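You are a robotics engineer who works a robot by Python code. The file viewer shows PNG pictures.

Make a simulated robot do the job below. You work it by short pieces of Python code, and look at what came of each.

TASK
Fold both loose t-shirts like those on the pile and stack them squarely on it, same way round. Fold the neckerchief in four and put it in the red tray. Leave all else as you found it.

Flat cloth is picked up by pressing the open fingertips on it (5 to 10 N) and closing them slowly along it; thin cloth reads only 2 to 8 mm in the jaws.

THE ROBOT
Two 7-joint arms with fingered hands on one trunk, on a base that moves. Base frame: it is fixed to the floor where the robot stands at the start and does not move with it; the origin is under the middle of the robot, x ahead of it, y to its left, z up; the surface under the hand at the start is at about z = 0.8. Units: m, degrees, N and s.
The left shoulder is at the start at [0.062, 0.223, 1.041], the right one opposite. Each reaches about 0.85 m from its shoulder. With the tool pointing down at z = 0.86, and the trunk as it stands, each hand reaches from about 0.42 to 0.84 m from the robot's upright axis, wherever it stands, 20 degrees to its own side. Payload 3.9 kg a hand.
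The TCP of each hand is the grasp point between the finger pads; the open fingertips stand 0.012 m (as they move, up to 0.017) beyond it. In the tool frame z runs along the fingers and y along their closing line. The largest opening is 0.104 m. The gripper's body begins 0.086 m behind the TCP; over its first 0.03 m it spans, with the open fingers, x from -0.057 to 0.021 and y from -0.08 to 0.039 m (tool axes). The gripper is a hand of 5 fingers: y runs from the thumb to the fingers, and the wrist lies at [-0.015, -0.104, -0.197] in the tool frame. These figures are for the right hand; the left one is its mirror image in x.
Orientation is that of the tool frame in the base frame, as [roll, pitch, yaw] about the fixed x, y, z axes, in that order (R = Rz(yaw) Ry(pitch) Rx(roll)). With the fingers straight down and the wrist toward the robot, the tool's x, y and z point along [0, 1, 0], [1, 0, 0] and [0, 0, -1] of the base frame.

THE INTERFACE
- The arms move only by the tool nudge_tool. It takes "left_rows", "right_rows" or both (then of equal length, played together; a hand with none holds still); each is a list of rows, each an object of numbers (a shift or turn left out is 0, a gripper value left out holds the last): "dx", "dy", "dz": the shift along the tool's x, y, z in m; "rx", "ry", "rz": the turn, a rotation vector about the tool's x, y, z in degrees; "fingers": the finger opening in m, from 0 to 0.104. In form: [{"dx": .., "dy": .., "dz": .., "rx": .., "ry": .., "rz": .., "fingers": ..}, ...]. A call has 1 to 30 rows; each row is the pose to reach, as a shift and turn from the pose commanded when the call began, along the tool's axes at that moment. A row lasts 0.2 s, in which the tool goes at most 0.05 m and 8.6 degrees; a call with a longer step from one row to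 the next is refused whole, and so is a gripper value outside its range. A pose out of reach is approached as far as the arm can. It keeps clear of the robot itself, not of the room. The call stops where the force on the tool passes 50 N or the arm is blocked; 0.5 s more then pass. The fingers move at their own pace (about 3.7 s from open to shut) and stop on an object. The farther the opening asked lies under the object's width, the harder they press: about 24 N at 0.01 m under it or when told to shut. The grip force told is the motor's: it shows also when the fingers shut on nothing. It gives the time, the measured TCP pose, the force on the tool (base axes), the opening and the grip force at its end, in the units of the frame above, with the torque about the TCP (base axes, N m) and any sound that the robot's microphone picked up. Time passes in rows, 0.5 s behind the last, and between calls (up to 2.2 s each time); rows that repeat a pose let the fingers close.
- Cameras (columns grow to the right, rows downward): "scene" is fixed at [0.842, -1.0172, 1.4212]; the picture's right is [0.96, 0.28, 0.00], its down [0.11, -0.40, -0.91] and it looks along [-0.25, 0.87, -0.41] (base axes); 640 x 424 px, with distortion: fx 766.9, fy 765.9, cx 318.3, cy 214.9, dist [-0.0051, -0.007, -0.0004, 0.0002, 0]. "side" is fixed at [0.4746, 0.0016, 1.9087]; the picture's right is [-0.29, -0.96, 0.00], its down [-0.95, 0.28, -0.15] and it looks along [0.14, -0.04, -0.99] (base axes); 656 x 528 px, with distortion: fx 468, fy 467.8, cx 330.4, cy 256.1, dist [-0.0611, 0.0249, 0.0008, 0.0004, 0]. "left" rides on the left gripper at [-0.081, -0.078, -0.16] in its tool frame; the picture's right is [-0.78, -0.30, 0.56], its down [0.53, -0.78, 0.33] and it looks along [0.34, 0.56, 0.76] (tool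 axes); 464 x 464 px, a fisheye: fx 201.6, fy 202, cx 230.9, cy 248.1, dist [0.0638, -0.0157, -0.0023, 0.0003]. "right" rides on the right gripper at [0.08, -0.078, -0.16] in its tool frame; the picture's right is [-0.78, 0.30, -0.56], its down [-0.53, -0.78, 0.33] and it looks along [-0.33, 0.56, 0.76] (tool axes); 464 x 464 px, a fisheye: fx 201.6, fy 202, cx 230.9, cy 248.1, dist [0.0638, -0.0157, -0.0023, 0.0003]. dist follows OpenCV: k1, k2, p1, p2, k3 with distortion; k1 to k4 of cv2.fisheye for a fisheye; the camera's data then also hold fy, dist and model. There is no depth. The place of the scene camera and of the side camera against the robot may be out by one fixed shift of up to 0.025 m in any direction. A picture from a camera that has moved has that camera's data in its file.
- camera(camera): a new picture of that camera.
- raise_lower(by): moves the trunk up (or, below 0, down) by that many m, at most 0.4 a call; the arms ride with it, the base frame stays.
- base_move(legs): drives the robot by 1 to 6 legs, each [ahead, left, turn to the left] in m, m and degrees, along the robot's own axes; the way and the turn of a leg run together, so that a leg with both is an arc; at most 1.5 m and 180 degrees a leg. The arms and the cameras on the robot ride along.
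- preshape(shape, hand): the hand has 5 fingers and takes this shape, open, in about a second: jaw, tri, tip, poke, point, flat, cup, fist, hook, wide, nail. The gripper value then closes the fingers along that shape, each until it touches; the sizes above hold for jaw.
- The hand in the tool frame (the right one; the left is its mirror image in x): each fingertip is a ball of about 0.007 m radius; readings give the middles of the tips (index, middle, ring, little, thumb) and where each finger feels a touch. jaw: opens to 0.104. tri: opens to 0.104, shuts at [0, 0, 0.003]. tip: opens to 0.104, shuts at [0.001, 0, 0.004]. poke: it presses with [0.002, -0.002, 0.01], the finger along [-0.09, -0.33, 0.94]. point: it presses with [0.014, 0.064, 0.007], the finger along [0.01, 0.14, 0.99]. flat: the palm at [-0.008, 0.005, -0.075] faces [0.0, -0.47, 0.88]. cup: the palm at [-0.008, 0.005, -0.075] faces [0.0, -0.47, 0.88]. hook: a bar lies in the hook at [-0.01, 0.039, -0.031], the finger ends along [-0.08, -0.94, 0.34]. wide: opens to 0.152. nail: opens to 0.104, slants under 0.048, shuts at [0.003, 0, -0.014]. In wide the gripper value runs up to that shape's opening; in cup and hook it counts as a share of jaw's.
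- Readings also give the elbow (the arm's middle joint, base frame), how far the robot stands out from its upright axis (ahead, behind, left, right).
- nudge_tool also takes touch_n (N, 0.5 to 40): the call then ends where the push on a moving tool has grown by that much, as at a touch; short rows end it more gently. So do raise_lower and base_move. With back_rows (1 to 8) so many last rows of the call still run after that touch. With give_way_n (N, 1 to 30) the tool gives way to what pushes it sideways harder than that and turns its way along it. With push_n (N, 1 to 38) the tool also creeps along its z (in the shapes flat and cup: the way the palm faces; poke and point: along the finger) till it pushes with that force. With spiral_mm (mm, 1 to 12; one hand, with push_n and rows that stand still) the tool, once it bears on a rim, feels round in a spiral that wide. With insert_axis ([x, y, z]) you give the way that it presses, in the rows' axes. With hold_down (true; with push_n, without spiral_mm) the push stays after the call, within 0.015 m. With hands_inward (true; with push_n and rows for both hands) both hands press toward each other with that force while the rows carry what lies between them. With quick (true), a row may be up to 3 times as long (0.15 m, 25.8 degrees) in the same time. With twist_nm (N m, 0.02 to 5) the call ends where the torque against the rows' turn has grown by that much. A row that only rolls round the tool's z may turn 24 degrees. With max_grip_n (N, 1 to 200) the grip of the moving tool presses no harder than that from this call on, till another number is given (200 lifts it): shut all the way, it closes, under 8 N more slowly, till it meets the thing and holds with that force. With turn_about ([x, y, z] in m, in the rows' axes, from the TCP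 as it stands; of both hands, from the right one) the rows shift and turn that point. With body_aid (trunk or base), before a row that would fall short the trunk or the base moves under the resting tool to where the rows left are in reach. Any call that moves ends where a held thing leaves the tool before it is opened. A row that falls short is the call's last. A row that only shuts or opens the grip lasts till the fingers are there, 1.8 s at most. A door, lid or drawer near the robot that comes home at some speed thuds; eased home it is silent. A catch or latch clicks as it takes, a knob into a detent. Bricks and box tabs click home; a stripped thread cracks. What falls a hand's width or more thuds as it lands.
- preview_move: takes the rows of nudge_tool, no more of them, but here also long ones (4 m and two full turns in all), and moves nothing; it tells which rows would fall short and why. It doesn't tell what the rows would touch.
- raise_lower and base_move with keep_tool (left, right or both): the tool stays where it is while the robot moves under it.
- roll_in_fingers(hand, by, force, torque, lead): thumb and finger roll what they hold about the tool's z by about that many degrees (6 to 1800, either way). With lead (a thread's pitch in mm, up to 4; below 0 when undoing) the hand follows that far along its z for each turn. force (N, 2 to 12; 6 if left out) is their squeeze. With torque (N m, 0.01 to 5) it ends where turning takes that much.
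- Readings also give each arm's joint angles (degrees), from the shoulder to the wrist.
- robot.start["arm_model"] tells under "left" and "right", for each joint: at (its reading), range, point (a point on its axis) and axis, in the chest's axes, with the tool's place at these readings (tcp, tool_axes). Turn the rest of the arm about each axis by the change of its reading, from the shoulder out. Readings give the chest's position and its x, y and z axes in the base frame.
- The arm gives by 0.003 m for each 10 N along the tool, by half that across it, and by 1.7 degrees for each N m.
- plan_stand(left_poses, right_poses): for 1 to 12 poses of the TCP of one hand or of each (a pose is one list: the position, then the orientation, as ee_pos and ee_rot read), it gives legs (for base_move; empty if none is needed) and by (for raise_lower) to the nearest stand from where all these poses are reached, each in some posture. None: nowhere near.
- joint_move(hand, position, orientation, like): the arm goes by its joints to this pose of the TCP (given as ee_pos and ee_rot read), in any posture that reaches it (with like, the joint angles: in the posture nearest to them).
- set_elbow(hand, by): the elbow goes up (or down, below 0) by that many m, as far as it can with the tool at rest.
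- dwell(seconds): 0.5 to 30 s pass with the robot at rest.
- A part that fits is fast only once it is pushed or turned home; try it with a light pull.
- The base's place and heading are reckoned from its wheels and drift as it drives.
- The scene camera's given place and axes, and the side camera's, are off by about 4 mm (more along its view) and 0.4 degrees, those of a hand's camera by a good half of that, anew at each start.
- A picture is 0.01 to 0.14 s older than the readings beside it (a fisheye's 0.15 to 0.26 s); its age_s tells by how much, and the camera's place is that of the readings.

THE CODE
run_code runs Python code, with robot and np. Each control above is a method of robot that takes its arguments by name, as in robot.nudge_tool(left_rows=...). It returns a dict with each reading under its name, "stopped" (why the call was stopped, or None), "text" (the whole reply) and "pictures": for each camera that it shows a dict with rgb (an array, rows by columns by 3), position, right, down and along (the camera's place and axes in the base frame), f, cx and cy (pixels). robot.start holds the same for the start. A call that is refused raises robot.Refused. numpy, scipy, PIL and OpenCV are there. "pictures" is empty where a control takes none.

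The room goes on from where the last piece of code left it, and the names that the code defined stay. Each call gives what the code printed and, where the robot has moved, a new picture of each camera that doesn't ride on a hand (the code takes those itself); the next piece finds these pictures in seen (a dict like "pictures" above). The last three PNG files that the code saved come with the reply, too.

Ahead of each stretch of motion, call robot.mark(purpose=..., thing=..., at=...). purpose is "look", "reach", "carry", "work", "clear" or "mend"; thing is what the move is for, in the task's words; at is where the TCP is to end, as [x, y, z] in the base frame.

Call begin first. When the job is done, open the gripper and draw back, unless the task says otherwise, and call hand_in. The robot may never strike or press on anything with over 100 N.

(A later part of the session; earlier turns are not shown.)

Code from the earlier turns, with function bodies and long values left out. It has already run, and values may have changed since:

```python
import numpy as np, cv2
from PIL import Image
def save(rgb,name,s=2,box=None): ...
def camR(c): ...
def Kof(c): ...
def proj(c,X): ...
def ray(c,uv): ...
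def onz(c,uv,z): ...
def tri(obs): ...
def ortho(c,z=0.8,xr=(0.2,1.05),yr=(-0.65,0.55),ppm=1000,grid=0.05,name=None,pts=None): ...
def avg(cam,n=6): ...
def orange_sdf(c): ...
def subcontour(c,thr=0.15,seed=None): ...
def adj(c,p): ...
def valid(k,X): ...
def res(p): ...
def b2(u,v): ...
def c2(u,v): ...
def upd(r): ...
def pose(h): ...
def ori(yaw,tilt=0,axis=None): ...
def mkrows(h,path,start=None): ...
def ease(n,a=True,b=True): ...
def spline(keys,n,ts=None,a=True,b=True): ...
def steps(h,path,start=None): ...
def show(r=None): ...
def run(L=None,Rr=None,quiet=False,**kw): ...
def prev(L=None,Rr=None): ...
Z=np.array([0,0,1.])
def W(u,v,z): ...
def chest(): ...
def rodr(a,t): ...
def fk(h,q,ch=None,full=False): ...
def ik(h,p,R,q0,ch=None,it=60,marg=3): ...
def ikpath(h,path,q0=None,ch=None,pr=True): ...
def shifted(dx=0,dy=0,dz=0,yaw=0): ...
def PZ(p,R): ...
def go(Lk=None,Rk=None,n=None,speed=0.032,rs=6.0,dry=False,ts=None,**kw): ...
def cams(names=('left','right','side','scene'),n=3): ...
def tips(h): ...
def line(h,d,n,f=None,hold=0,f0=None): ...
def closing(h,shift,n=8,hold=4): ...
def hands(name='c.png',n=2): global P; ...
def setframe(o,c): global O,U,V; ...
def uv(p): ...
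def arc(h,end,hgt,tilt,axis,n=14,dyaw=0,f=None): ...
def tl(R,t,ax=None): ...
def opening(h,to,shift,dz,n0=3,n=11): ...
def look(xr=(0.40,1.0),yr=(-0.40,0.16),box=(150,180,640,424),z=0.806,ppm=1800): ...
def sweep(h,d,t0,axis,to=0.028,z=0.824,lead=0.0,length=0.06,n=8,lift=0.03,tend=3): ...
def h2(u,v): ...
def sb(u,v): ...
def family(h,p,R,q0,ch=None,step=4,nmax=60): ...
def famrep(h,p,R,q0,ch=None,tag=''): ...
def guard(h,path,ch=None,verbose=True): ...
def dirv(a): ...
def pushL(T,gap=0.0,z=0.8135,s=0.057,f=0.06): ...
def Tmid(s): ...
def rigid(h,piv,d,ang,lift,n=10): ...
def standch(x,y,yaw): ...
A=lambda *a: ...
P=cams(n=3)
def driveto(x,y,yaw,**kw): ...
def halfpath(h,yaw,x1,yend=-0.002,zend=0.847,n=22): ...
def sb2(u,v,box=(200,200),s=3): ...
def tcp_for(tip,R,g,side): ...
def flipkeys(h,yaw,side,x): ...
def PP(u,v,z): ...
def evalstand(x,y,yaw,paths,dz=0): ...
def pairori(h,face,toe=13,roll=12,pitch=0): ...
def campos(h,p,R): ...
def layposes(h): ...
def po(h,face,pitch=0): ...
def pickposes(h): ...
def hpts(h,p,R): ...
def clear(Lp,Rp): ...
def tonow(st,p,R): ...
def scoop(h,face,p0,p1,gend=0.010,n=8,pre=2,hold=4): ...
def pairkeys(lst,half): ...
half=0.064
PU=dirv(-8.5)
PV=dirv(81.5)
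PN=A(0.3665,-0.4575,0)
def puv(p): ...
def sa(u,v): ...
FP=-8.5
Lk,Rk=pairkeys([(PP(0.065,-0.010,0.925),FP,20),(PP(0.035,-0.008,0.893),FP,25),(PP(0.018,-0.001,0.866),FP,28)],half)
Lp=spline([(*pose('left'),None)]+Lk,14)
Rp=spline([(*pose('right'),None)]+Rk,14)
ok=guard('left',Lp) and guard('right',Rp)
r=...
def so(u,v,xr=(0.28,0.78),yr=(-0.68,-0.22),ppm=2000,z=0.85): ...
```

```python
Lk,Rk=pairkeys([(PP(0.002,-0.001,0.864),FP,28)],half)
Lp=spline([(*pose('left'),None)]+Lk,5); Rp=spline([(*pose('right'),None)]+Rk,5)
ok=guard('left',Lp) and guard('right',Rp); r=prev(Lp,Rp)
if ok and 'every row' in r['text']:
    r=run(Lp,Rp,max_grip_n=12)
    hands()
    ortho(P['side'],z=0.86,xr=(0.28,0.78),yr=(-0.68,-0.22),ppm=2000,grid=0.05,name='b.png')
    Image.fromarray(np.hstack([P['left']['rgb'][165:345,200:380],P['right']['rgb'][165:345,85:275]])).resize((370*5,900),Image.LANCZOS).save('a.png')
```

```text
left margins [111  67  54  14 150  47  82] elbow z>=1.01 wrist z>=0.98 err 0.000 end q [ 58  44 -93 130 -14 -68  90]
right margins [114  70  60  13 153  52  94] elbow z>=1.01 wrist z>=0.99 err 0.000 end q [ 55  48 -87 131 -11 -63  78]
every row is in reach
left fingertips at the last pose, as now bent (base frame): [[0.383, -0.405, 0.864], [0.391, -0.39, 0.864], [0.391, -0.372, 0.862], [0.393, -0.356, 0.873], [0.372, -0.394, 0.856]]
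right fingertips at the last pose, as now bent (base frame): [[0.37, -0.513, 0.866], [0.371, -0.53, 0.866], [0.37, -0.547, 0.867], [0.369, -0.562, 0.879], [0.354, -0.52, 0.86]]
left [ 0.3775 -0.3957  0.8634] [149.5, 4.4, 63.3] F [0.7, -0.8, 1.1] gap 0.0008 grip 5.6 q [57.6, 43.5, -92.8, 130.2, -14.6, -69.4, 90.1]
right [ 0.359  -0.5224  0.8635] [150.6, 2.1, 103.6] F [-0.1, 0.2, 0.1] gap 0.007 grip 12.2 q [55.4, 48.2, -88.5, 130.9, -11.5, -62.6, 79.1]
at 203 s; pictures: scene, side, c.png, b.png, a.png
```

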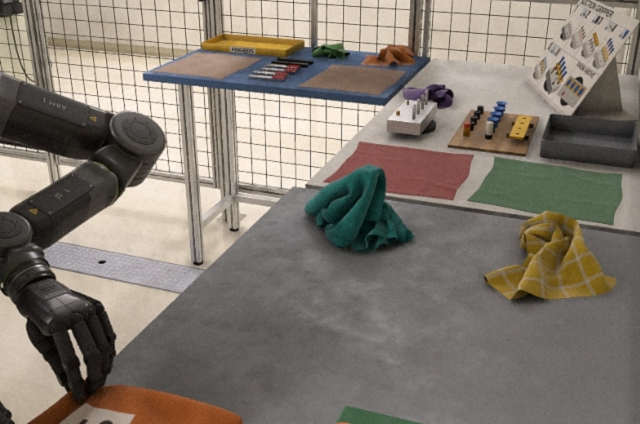

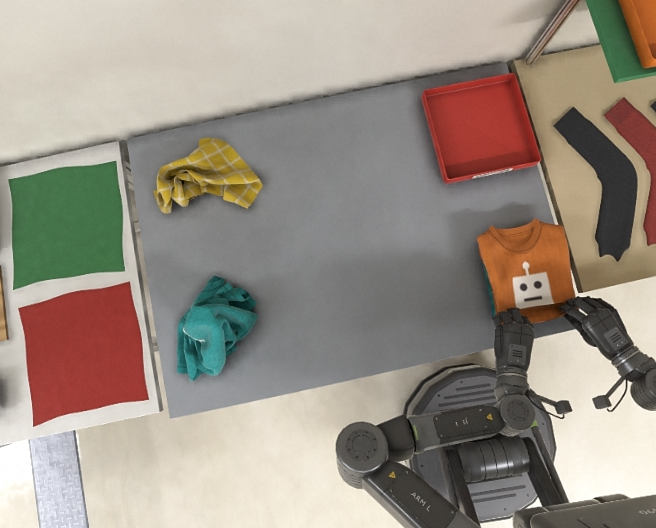

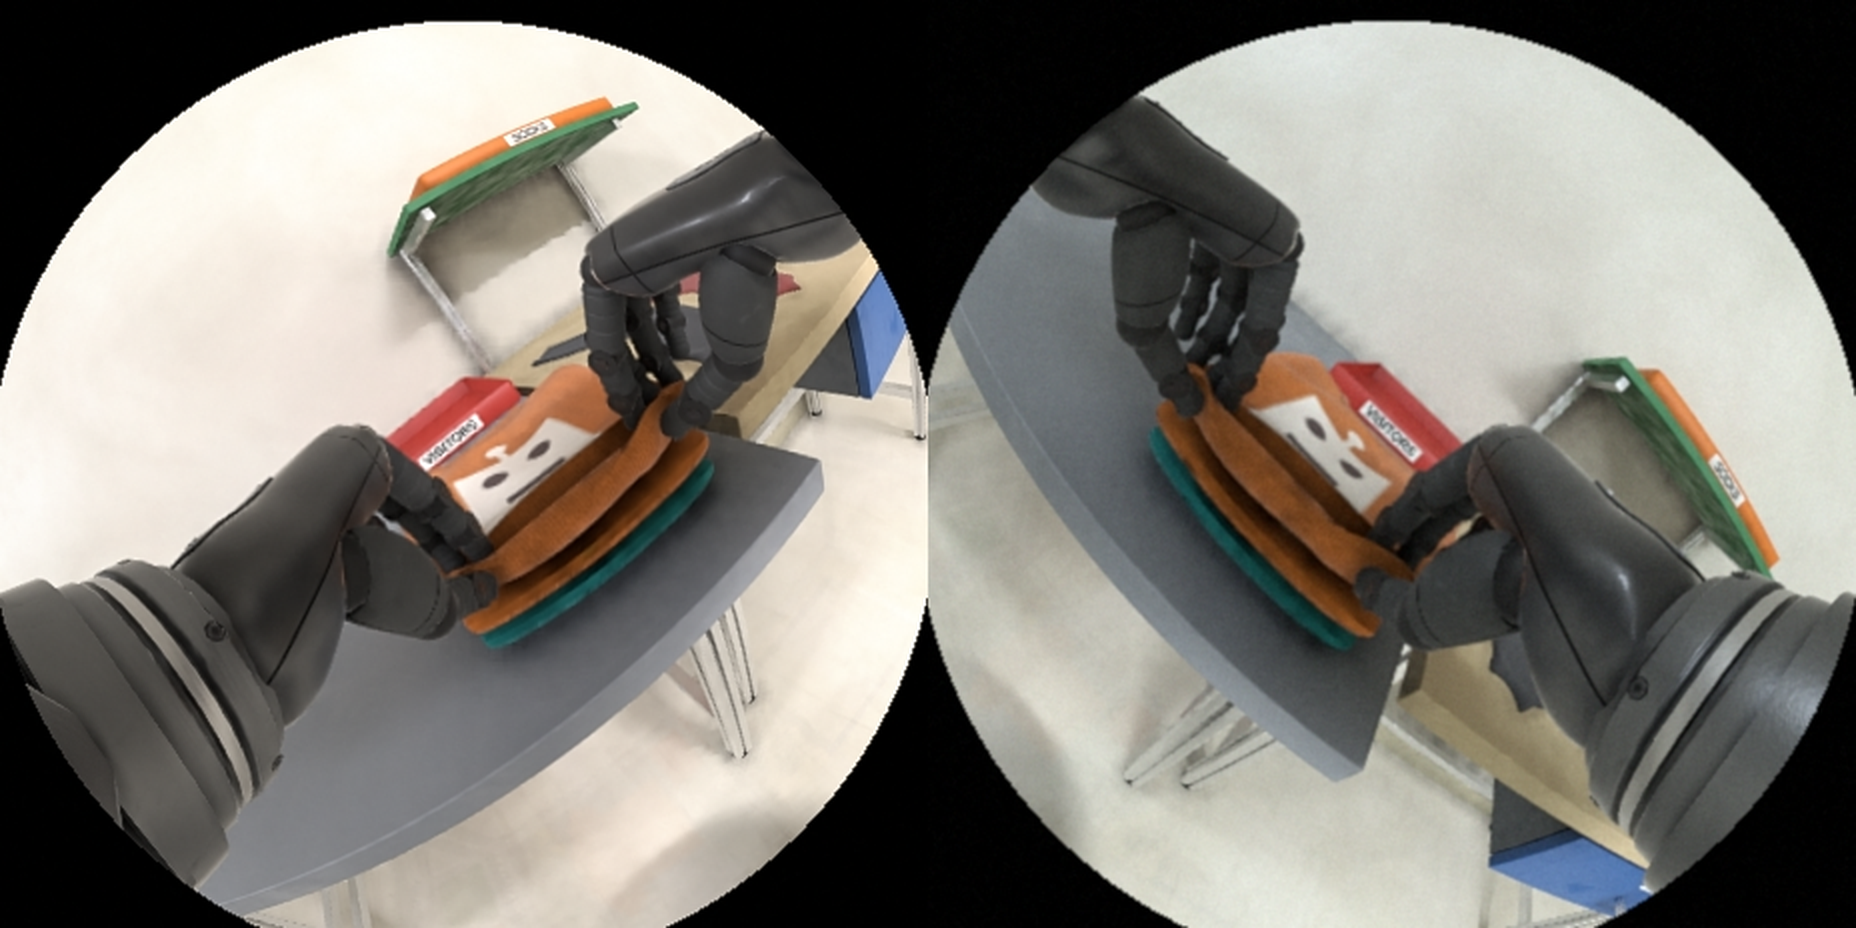

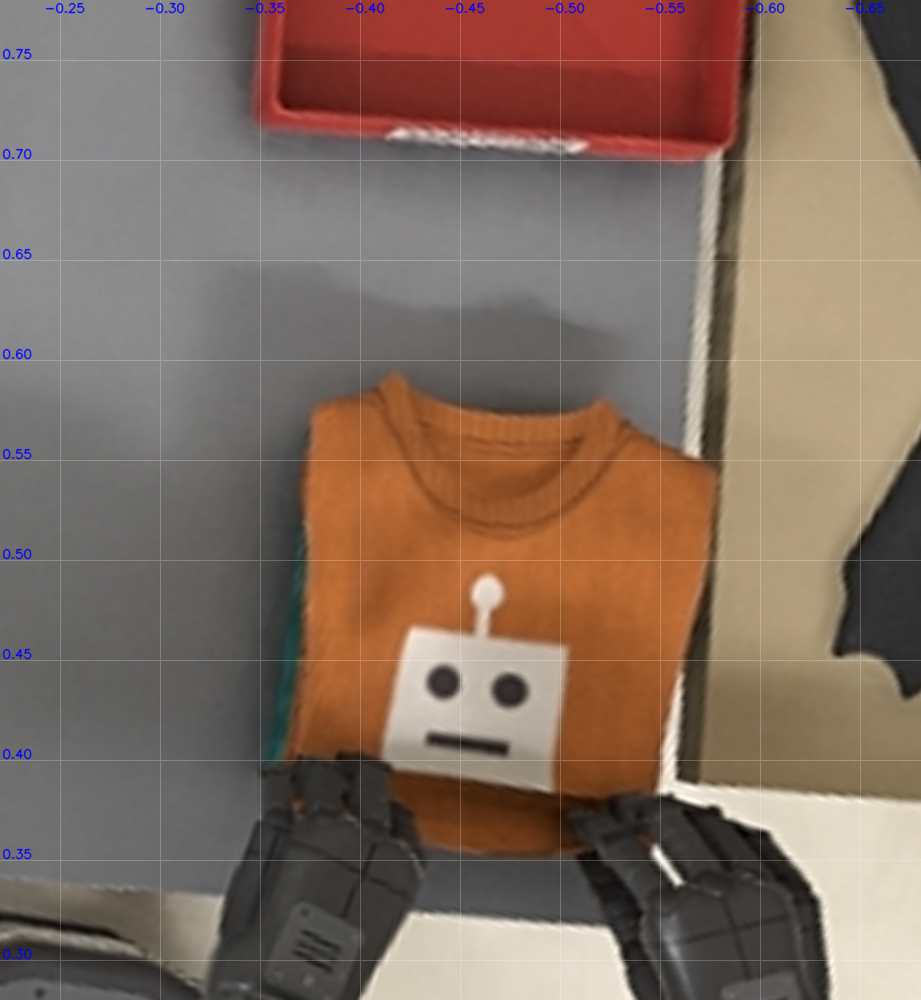

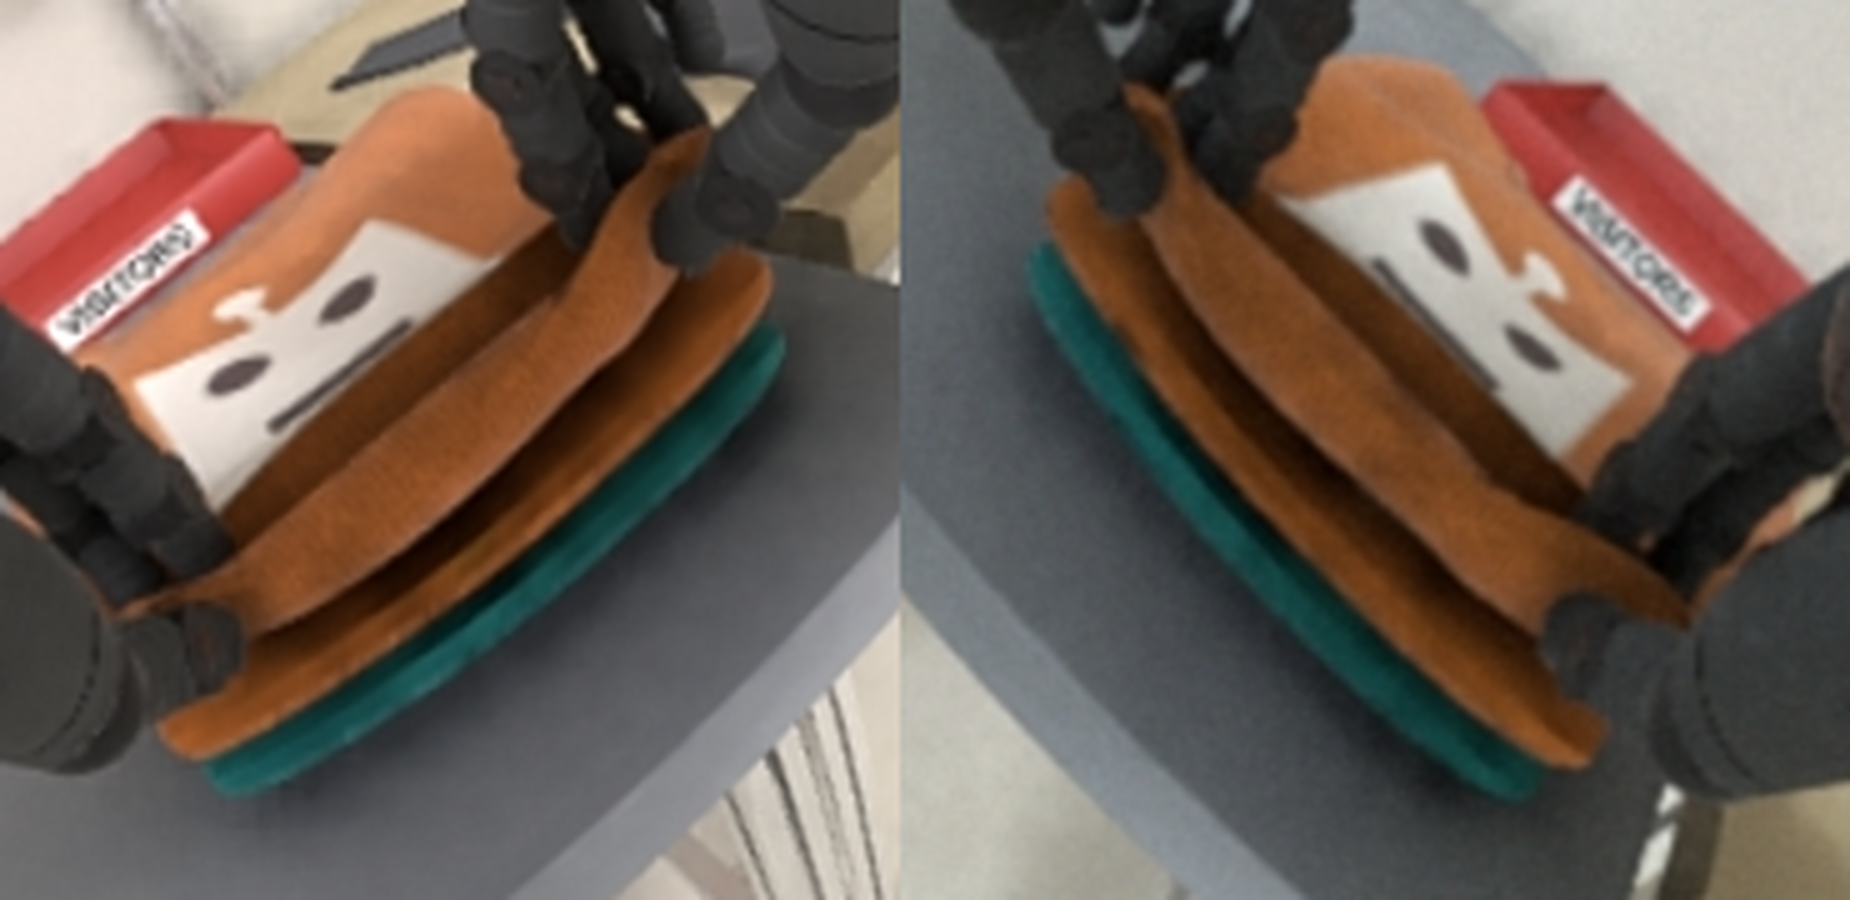

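```python
def onv(c,uvs,v):
    out=[]
    for q in uvs:
        d=ray(c,q)[0]; o=c['position']; t=(v-(o-PN)@PV)/(d@PV); out.append(puv(o+d*t))
    return np.array(out)
im=P['scene']['rgb'].astype(int); sil=[]
for x in range(100,246,10):
    col=im[360:424,x]; m=np.where((col[:,0]-col[:,2]>55))[0]
    if len(m): sil.append((x,360+m[0]))
print(sil); print(onv(P['scene'],sil,0.075))
save(P['scene']['rgb'],'a.png',6,(0,340,270,424))
```

```text
[(100, np.int64(397)), (110, np.int64(388)), (120, np.int64(386)), (130, np.int64(387)), (140, np.int64(388)), (150, np.int64(390)), (160, np.int64(391)), (170, np.int64(394)), (180, np.int64(396)), (190, np.int64(399)), (200, np.int64(402)), (210, np.int64(405)), (220, np.int64(408)), (230, np.int64(412)), (240, np.int64(417))]
[[0.03  0.075 0.868]
 [0.047 0.075 0.886]
 [0.061 0.075 0.894]
 [0.076 0.075 0.897]
 [0.089 0.075 0.9  ]
 [0.103 0.075 0.901]
 [0.116 0.075 0.904]
 [0.129 0.075 0.904]
 [0.142 0.075 0.906]
 [0.155 0.075 0.906]
 [0.167 0.075 0.906]
 [0.18  0.075 0.906]
 [0.192 0.075 0.906]
 [0.204 0.075 0.905]
 [0.216 0.075 0.902]]
at 203 s; pictures: a.png
```

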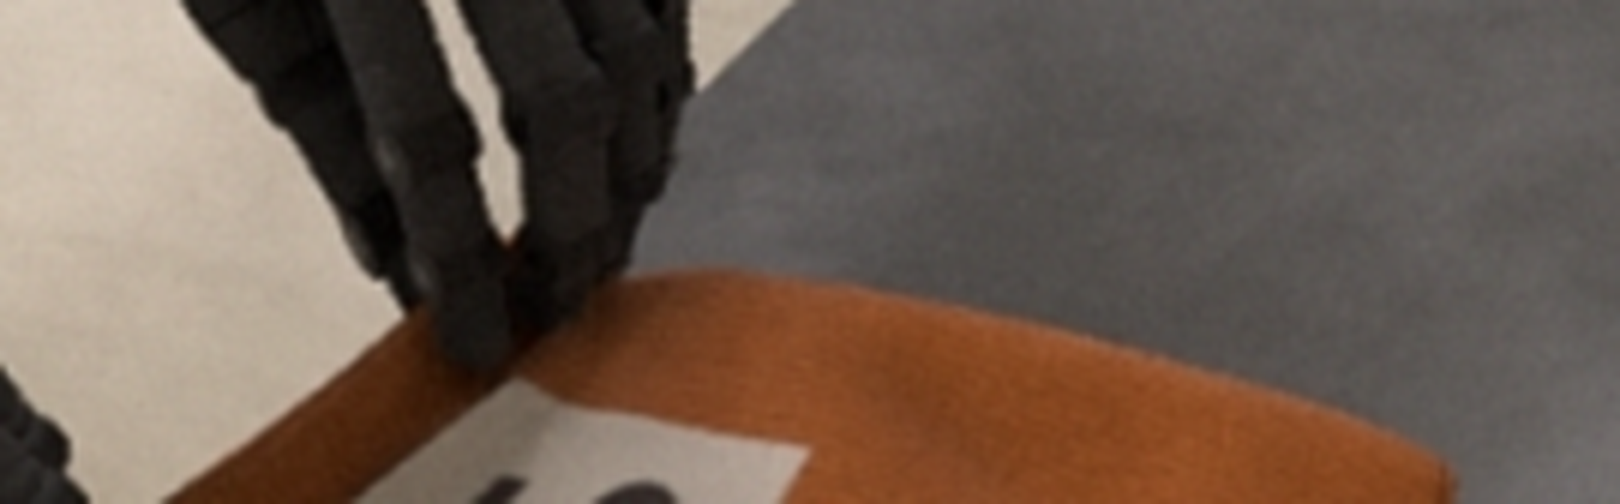

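```python
p,R=pose('left')
Lk=[(p-PU*0.002+Z*0.001,R,0.03),(p-PU*0.004+Z*0.004,R,0.03),(p-PU*0.012+PV*0.01+Z*0.04,po('left',FP,20),0.03),(PP(0.01,0.14,0.915),ori(-40,-8,PV),0.03),(PP(0.11,0.21,0.84),ori(-75),0.03)]
Lp=spline([(p,R,None)]+Lk,26,[0,3,6,11,17,26])
print(steps('left',Lp),clear(Lp,[pose('right')]*len(Lp)).min())
ok=guard('left',Lp); r=prev(Lp)
if ok and 'every row' in r['text']:
    robot.mark(purpose='look',thing='orange t-shirt on the pile (its side)',at=list(map(float,Lp[-1][0])))
    r=run(Lp)
    hands()
    ortho(P['side'],z=0.86,xr=(0.28,0.78),yr=(-0.68,-0.22),ppm=2000,grid=0.05,name='b.png')
```

```text
[np.float64(0.020769526996409243), np.float64(4.864931736621505)] 0.034
left margins [82 67 50  8 55 44 82] elbow z>=1.01 wrist z>=0.98 err 0.000 end q [ 81  48 -93  82 109 -47 -44]
every row is in reach
left fingertips at the last pose, as now bent (base frame): [[0.503, -0.276, 0.834], [0.52, -0.272, 0.835], [0.533, -0.261, 0.839], [0.548, -0.258, 0.852], [0.504, -0.258, 0.836]]
left [ 0.5072 -0.2662  0.839 ] [179.7, 0.0, 15.0] F [0.2, 0.1, -0.1] gap 0.0312 grip 0.1 q [79.5, 48.6, -90.9, 82.4, 107.6, -47.7, -43.2]
right [ 0.3594 -0.5215  0.8638] [150.6, 2.2, 103.6] F [-0.2, -0.3, 0.1] gap 0.007 grip 12.0 q [55.4, 48.2, -88.4, 131.1, -11.5, -62.9, 79.0]
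at 210 s; pictures: scene, side, c.png, b.png
```

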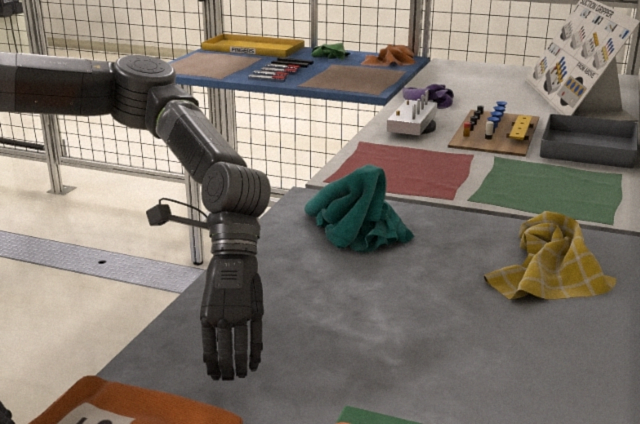

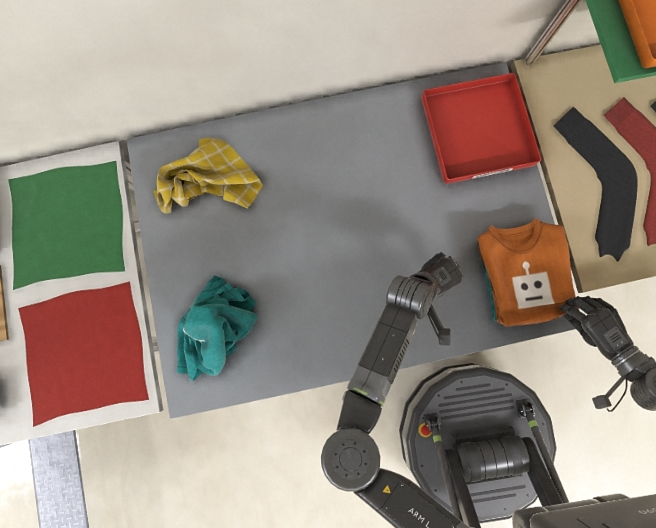

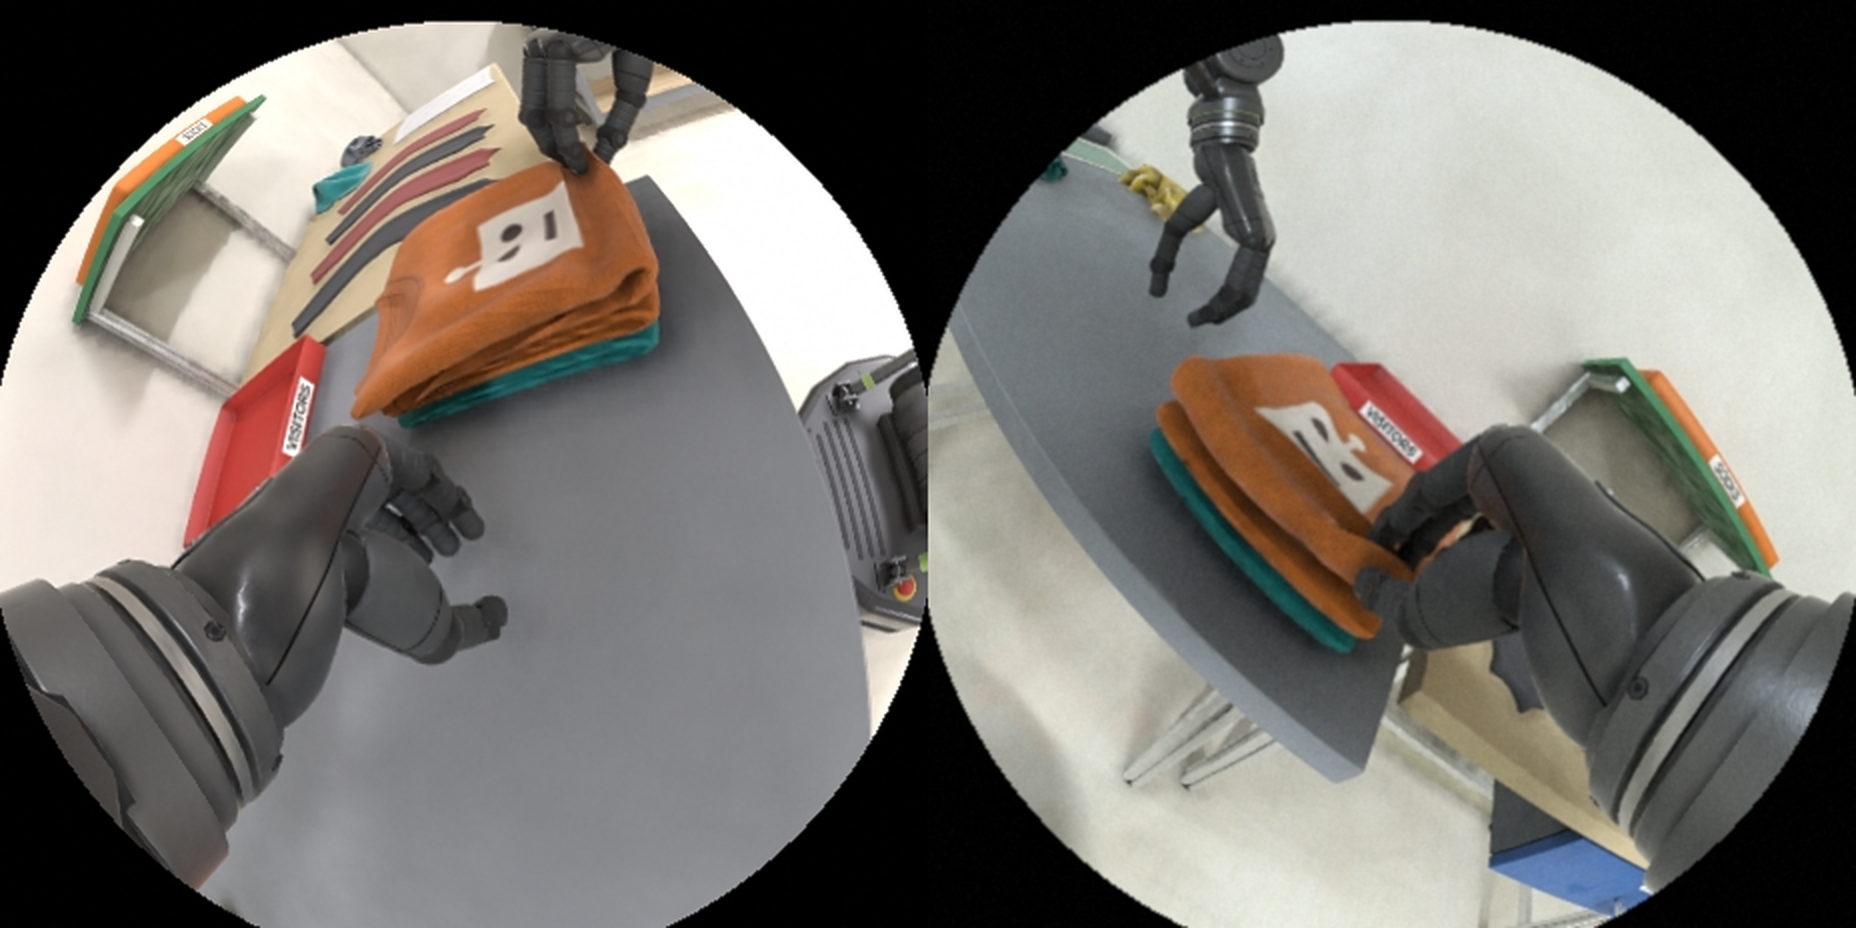

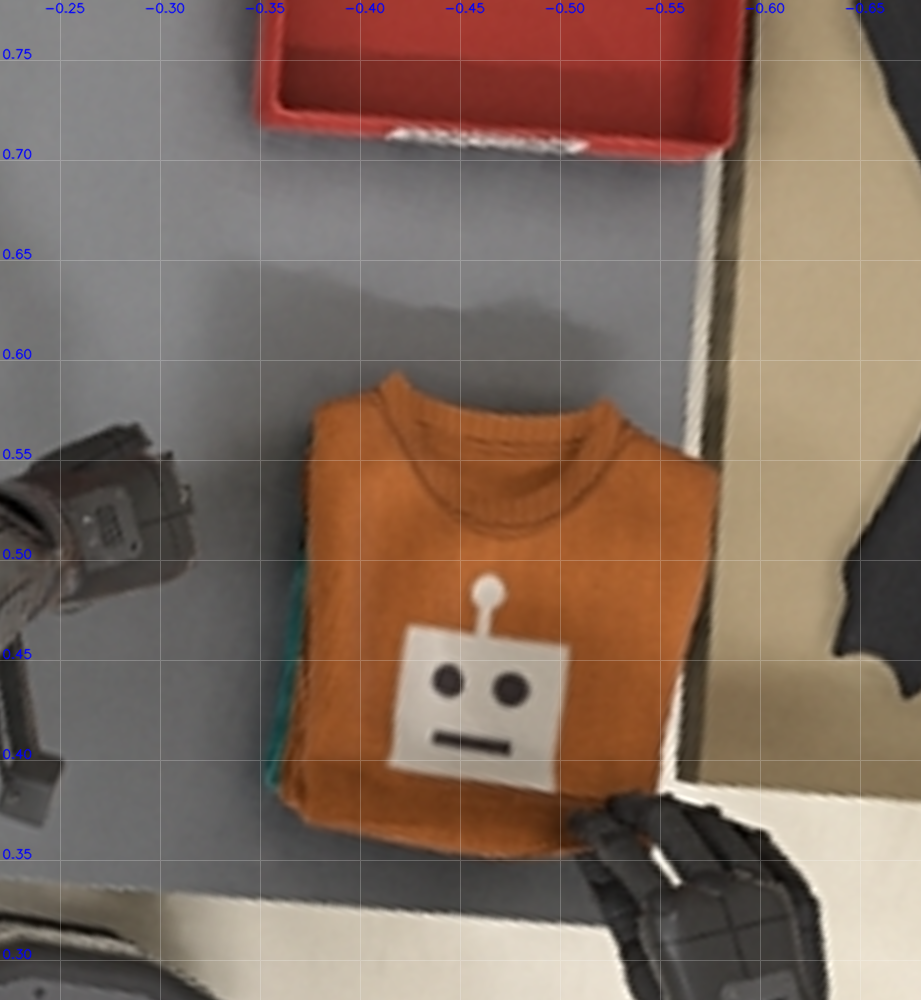

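```python
P=cams(n=6)
im=np.clip((P['left']['rgb']/255.0)**0.75*255*1.1,0,255).astype(np.uint8)
save(im,'a.png',9,(165,65,345,225))
def sideview(c,v,ur=(-0.03,0.26),zr=(0.79,0.92),ppm=5000,name='b.png'):
    uu,zz=np.meshgrid(np.arange(ur[1],ur[0],-1/ppm),np.arange(zr[1],zr[0],-1/ppm))
    X=PN+uu.reshape(-1,1)*PU+v*PV+zz.reshape(-1,1)*Z
    q=proj(c,X).reshape(*uu.shape,2).astype(np.float32)
    o=cv2.remap(np.clip((c['rgb']/255.0)**0.75*280,0,255).astype(np.uint8),q[...,0],q[...,1],cv2.INTER_CUBIC)
    for z in np.arange(0.80,zr[1],0.02):
        y=int((zr[1]-z)*ppm); cv2.line(o,(0,y),(40,y),(0,0,255),1); cv2.putText(o,'%.2f'%z,(42,y+4),0,0.5,(0,0,255),1)
    for u in np.arange(0,ur[1],0.05):
        x=int((ur[1]-u)*ppm); cv2.line(o,(x,0),(x,30),(0,0,255),1); cv2.putText(o,'%.2f'%u,(x+2,20),0,0.5,(0,0,255),1)
    Image.fromarray(o).save(name)
sideview(P['left'],0.088)
```

```text
at 210 s; pictures: a.png, b.png
```

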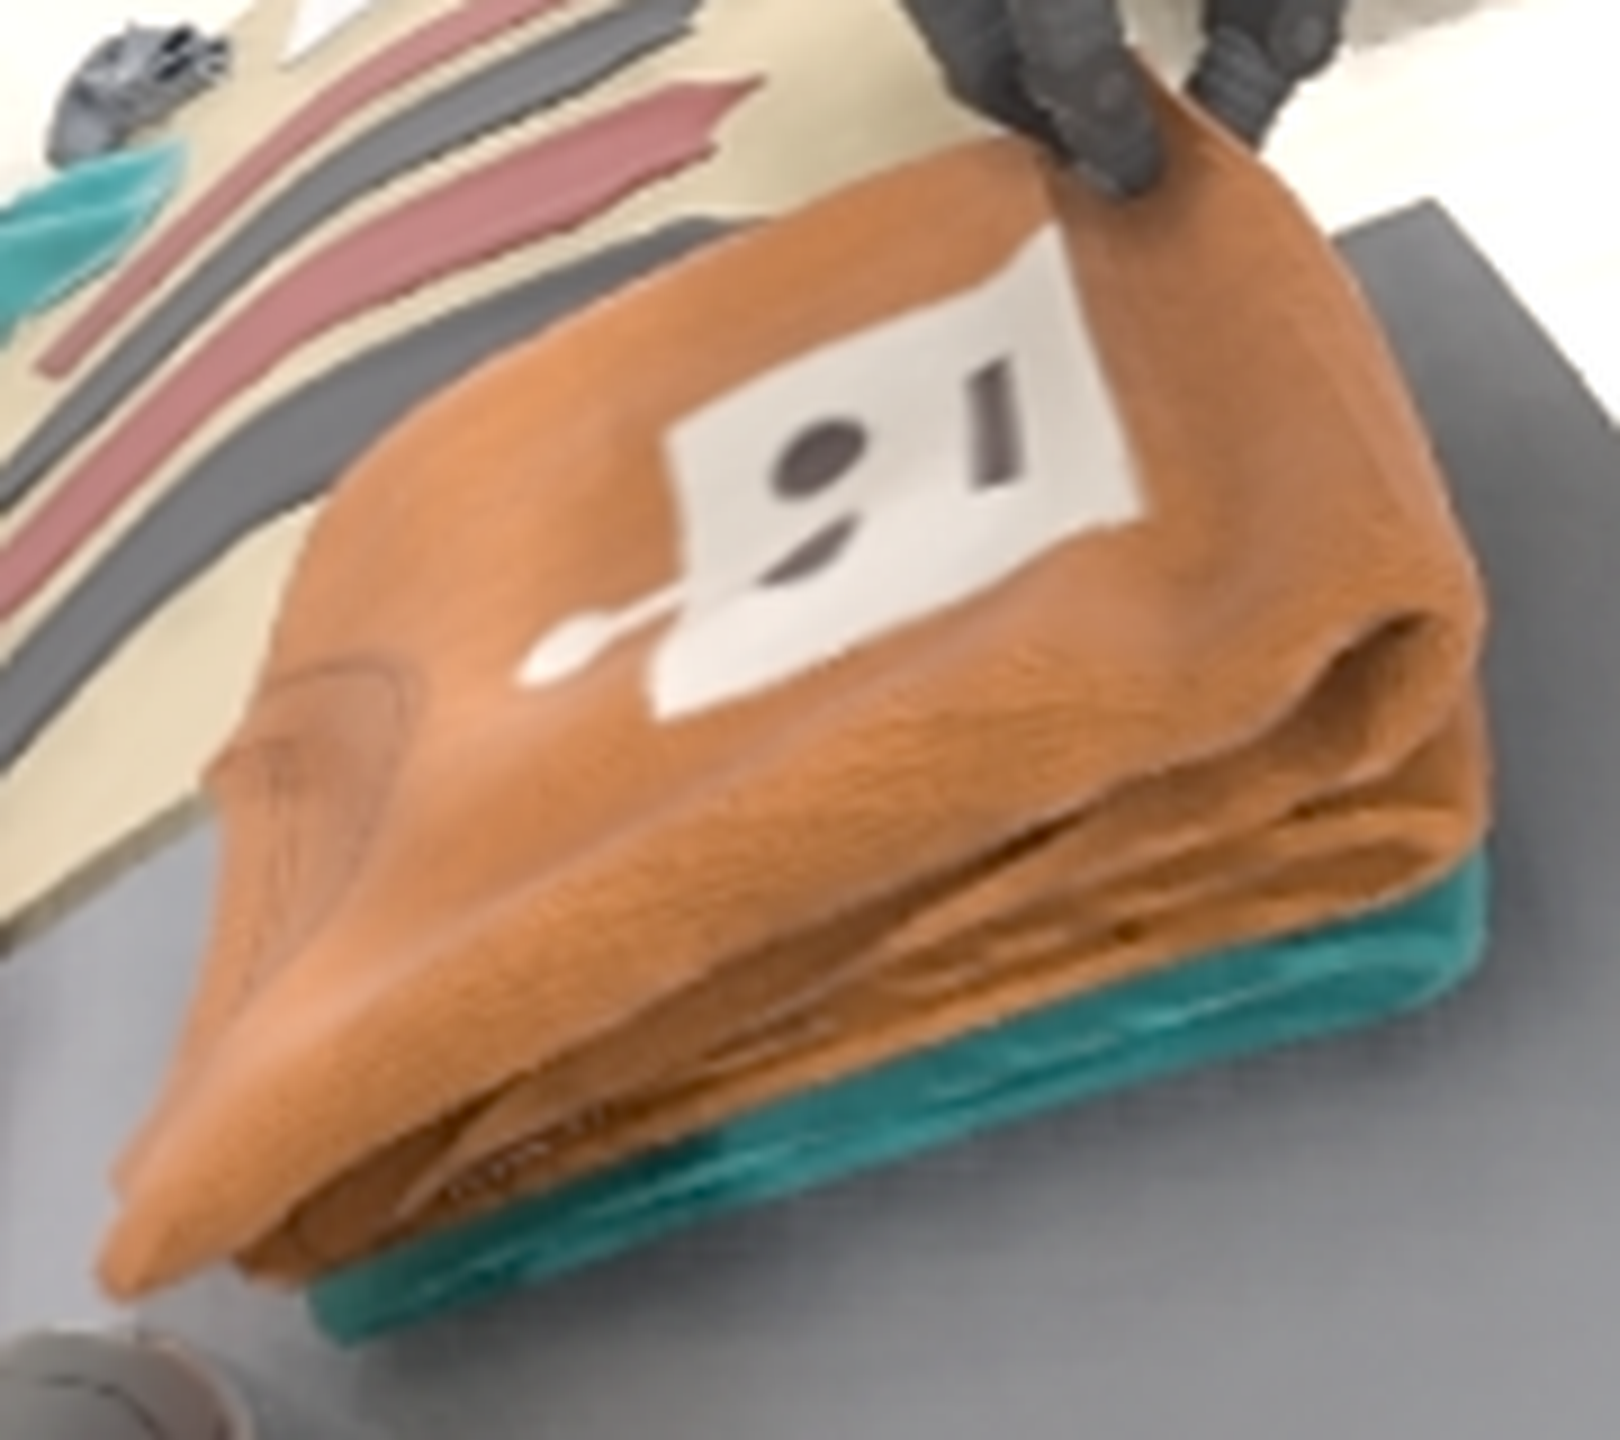

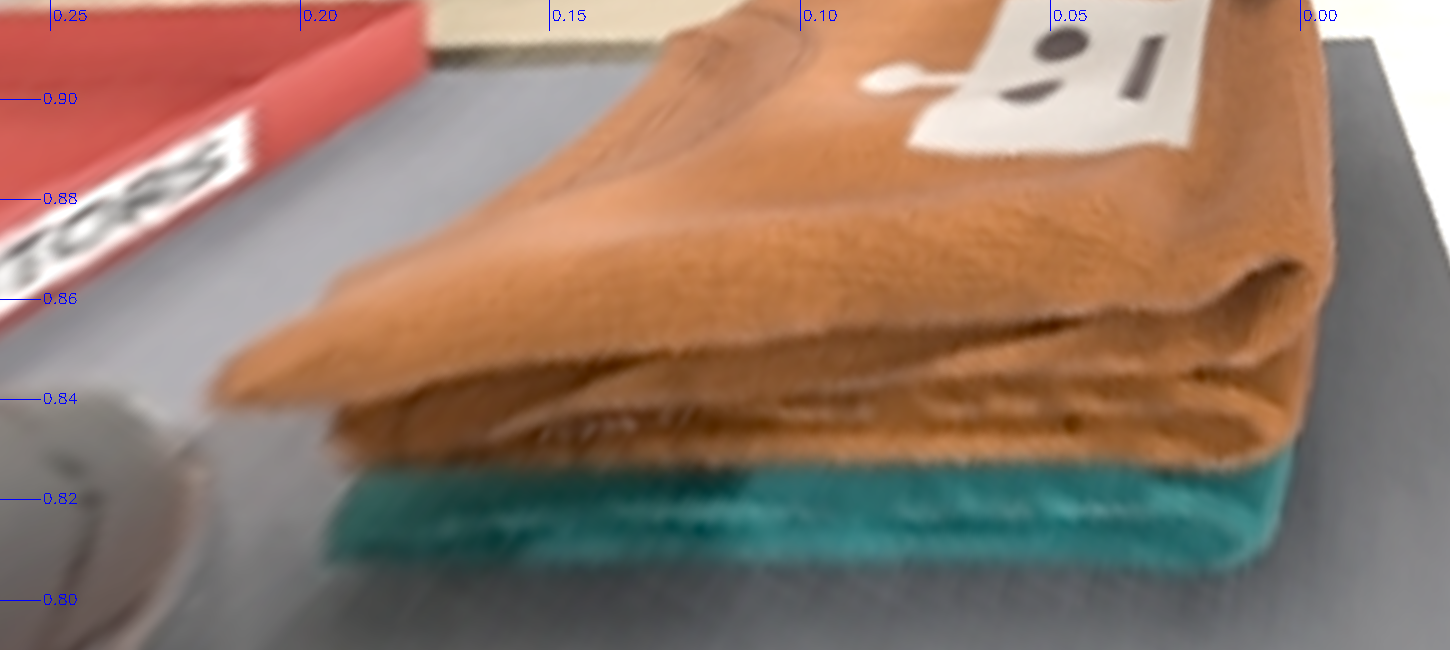

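```python
P=cams(('side','scene'),n=10)
def enh(im,g=0.7,k=1.25): return np.clip((im/255.0)**g*255*k-20,0,255).astype(np.uint8)
save(enh(P['side']['rgb']),'a.png',9,(160,265,275,390))
save(enh(P['scene']['rgb']),'b.png',10,(295,155,425,262))
```

```text
at 210 s; pictures: a.png, b.png
```

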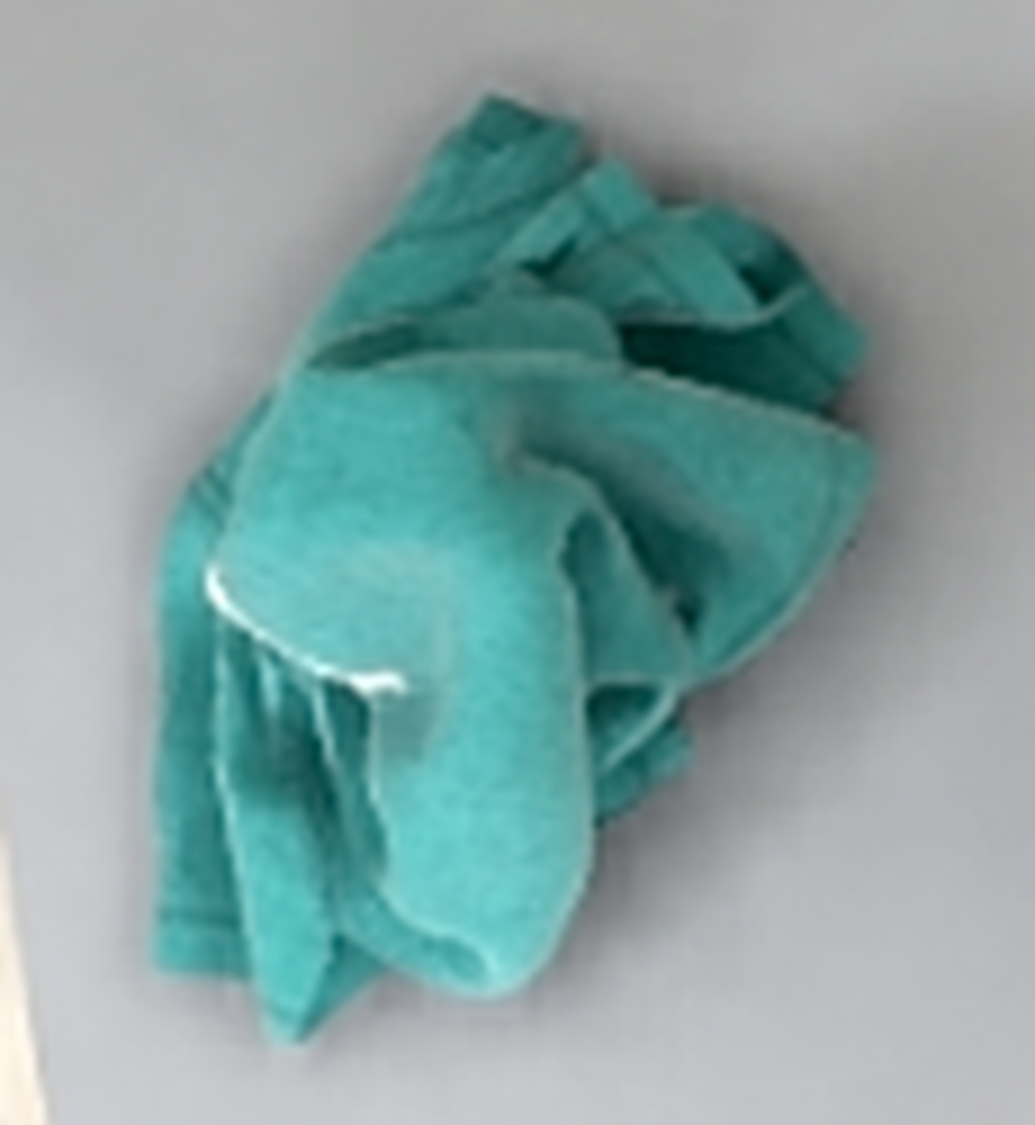

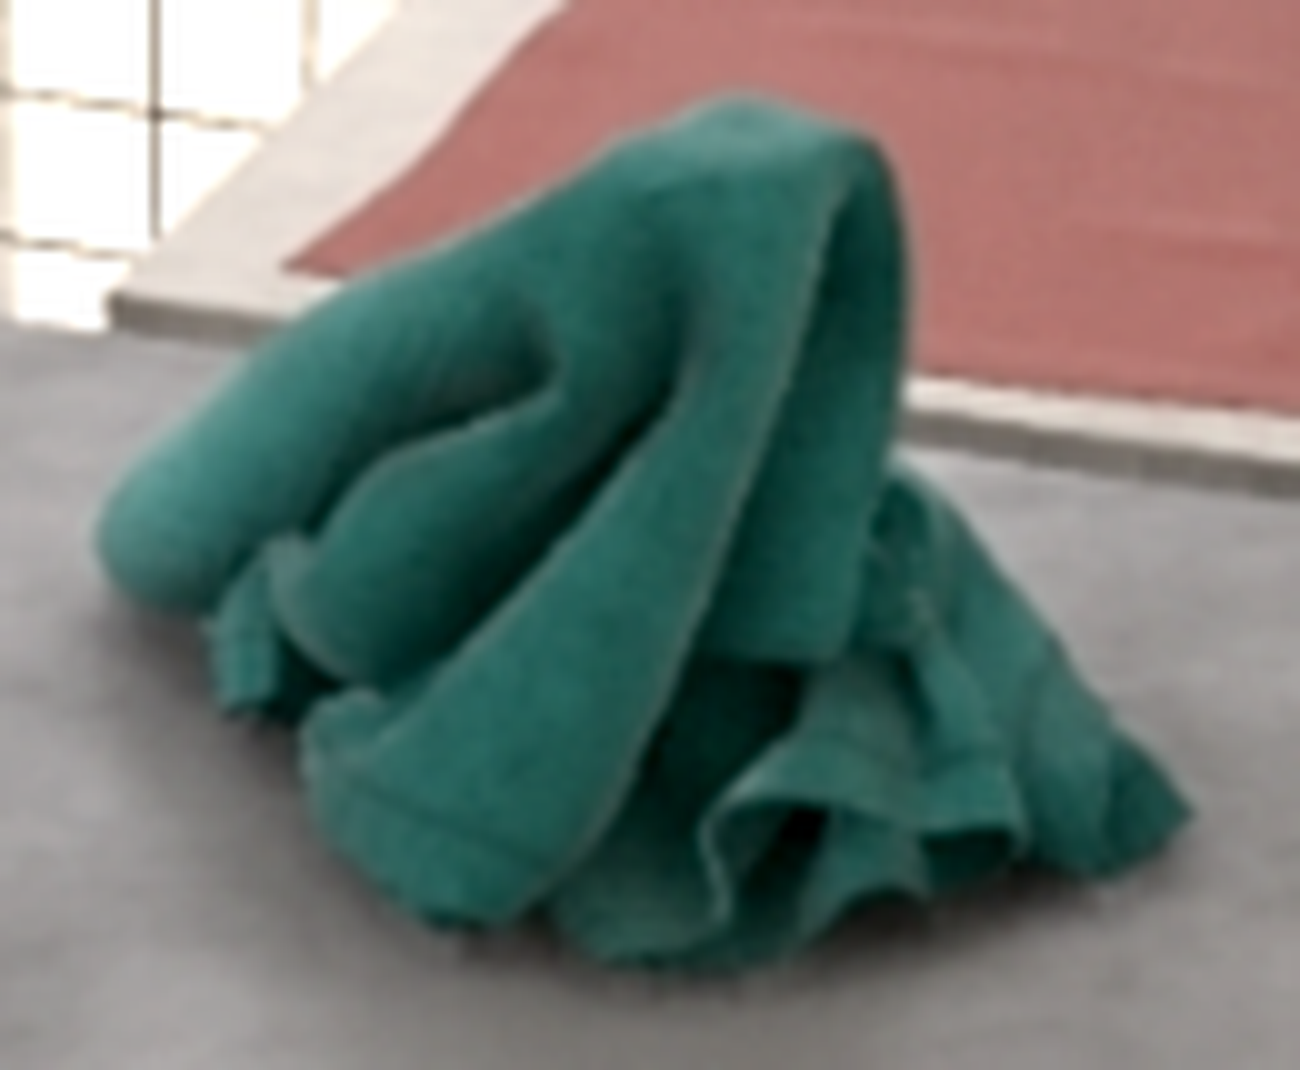

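```python
ST3=(0.05,0.12,5)
gL=tonow(ST3,A(0.52,0.43,0.99),ori(-25)); gR=tonow(ST3,A(0.56,0.06,0.97),ori(25))
print(gL[0],gR[0])
p,R=pose('right')
Rk=[(p-PU*0.002+Z*0.001,R,0.03),(p-PU*0.004+Z*0.004,R,0.03),(p-PU*0.010-PV*0.004+Z*0.04,po('right',FP,18),0.03),(*gR,0.03)]
Rp=spline([(p,R,None)]+Rk,20,[0,3,6,11,20])
Lp=spline([(*pose('left'),None),(*gL,0.03)],20)
print(steps('left',Lp),steps('right',Rp),clear(Lp,Rp).min())
ok=guard('left',Lp) and guard('right',Rp); r=prev(Lp,Rp)
if ok and 'every row' in r['text']:
    robot.mark(purpose='clear',thing='orange t-shirt on the pile',at=list(map(float,gR[0])))
    r=run(Lp,Rp)
    PA=cams(n=3)
    ortho(PA['side'],z=0.86,xr=(0.28,0.78),yr=(-0.68,-0.22),ppm=2000,grid=0.05,name='b.png')
    robot.mark(purpose='reach',thing='teal t-shirt',at=[0.54,0.25,0.98])
    r=driveto(*ST3)
    hands(n=4)
    ortho(P['side'],z=0.86,xr=(0.28,0.78),yr=(-0.68,-0.22),ppm=2000,grid=0.05,name='b.png')
```

```text
[ 0.4745 -0.1943  0.99  ] [ 0.4231 -0.5629  0.97  ]
[np.float64(0.010398622120618591), np.float64(2.190834941198854)] [np.float64(0.016896393683608117), np.float64(2.733738513097542)] 0.225
left margins [ 70  72  53  35  57  59 129] elbow z>=1.10 wrist z>=1.04 err 0.000 end q [100  67 -93 109  85 -56  14]
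right margins [ 84  65  59   9 105  42  93] elbow z>=1.01 wrist z>=0.98 err 0.000 end q [ 86  42 -79 111  59 -73  51]
every row is in reach
left fingertips at the last pose, as now bent (base frame): [[0.488, -0.213, 0.987], [0.498, -0.2, 0.987], [0.509, -0.188, 0.991], [0.52, -0.177, 1.003], [0.457, -0.18, 0.988]]
right fingertips at the last pose, as now bent (base frame): [[0.434, -0.555, 0.966], [0.435, -0.572, 0.967], [0.433, -0.589, 0.97], [0.438, -0.603, 0.982], [0.416, -0.562, 0.969]]
left [ 0.4745 -0.1948  0.9909] [180.0, 0.1, 50.6] F [0.3, 0.1, -0.2] gap 0.0312 grip 0.1 q [100.2, 67.4, -92.9, 109.0, 85.7, -56.5, 13.7]
right [ 0.4229 -0.5636  0.9698] [-179.8, -0.2, 100.9] F [-0.4, -0.2, -0.2] gap 0.0299 grip 0.0 q [85.5, 42.1, -78.5, 111.7, 59.3, -73.6, 51.0]
left [0.5248 0.4104 0.9915] [-179.9, 0.0, 64.1] F [0.0, 0.0, -0.1] gap 0.0312 grip 0.0 q [100.2, 67.3, -92.9, 109.0, 85.6, -56.5, 13.8]
right [0.5606 0.0396 0.9695] [-179.8, -0.3, 114.3] F [-0.4, -0.2, 0.0] gap 0.0299 grip 0.1 q [85.4, 42.3, -78.5, 111.8, 59.3, -73.5, 50.9]
base [0.0483, 0.1096, 4.5] elbows [0.184, 0.638, 1.174] [0.365, -0.298, 1.127]
at 218 s; pictures: scene, side, c.png, b.png
```

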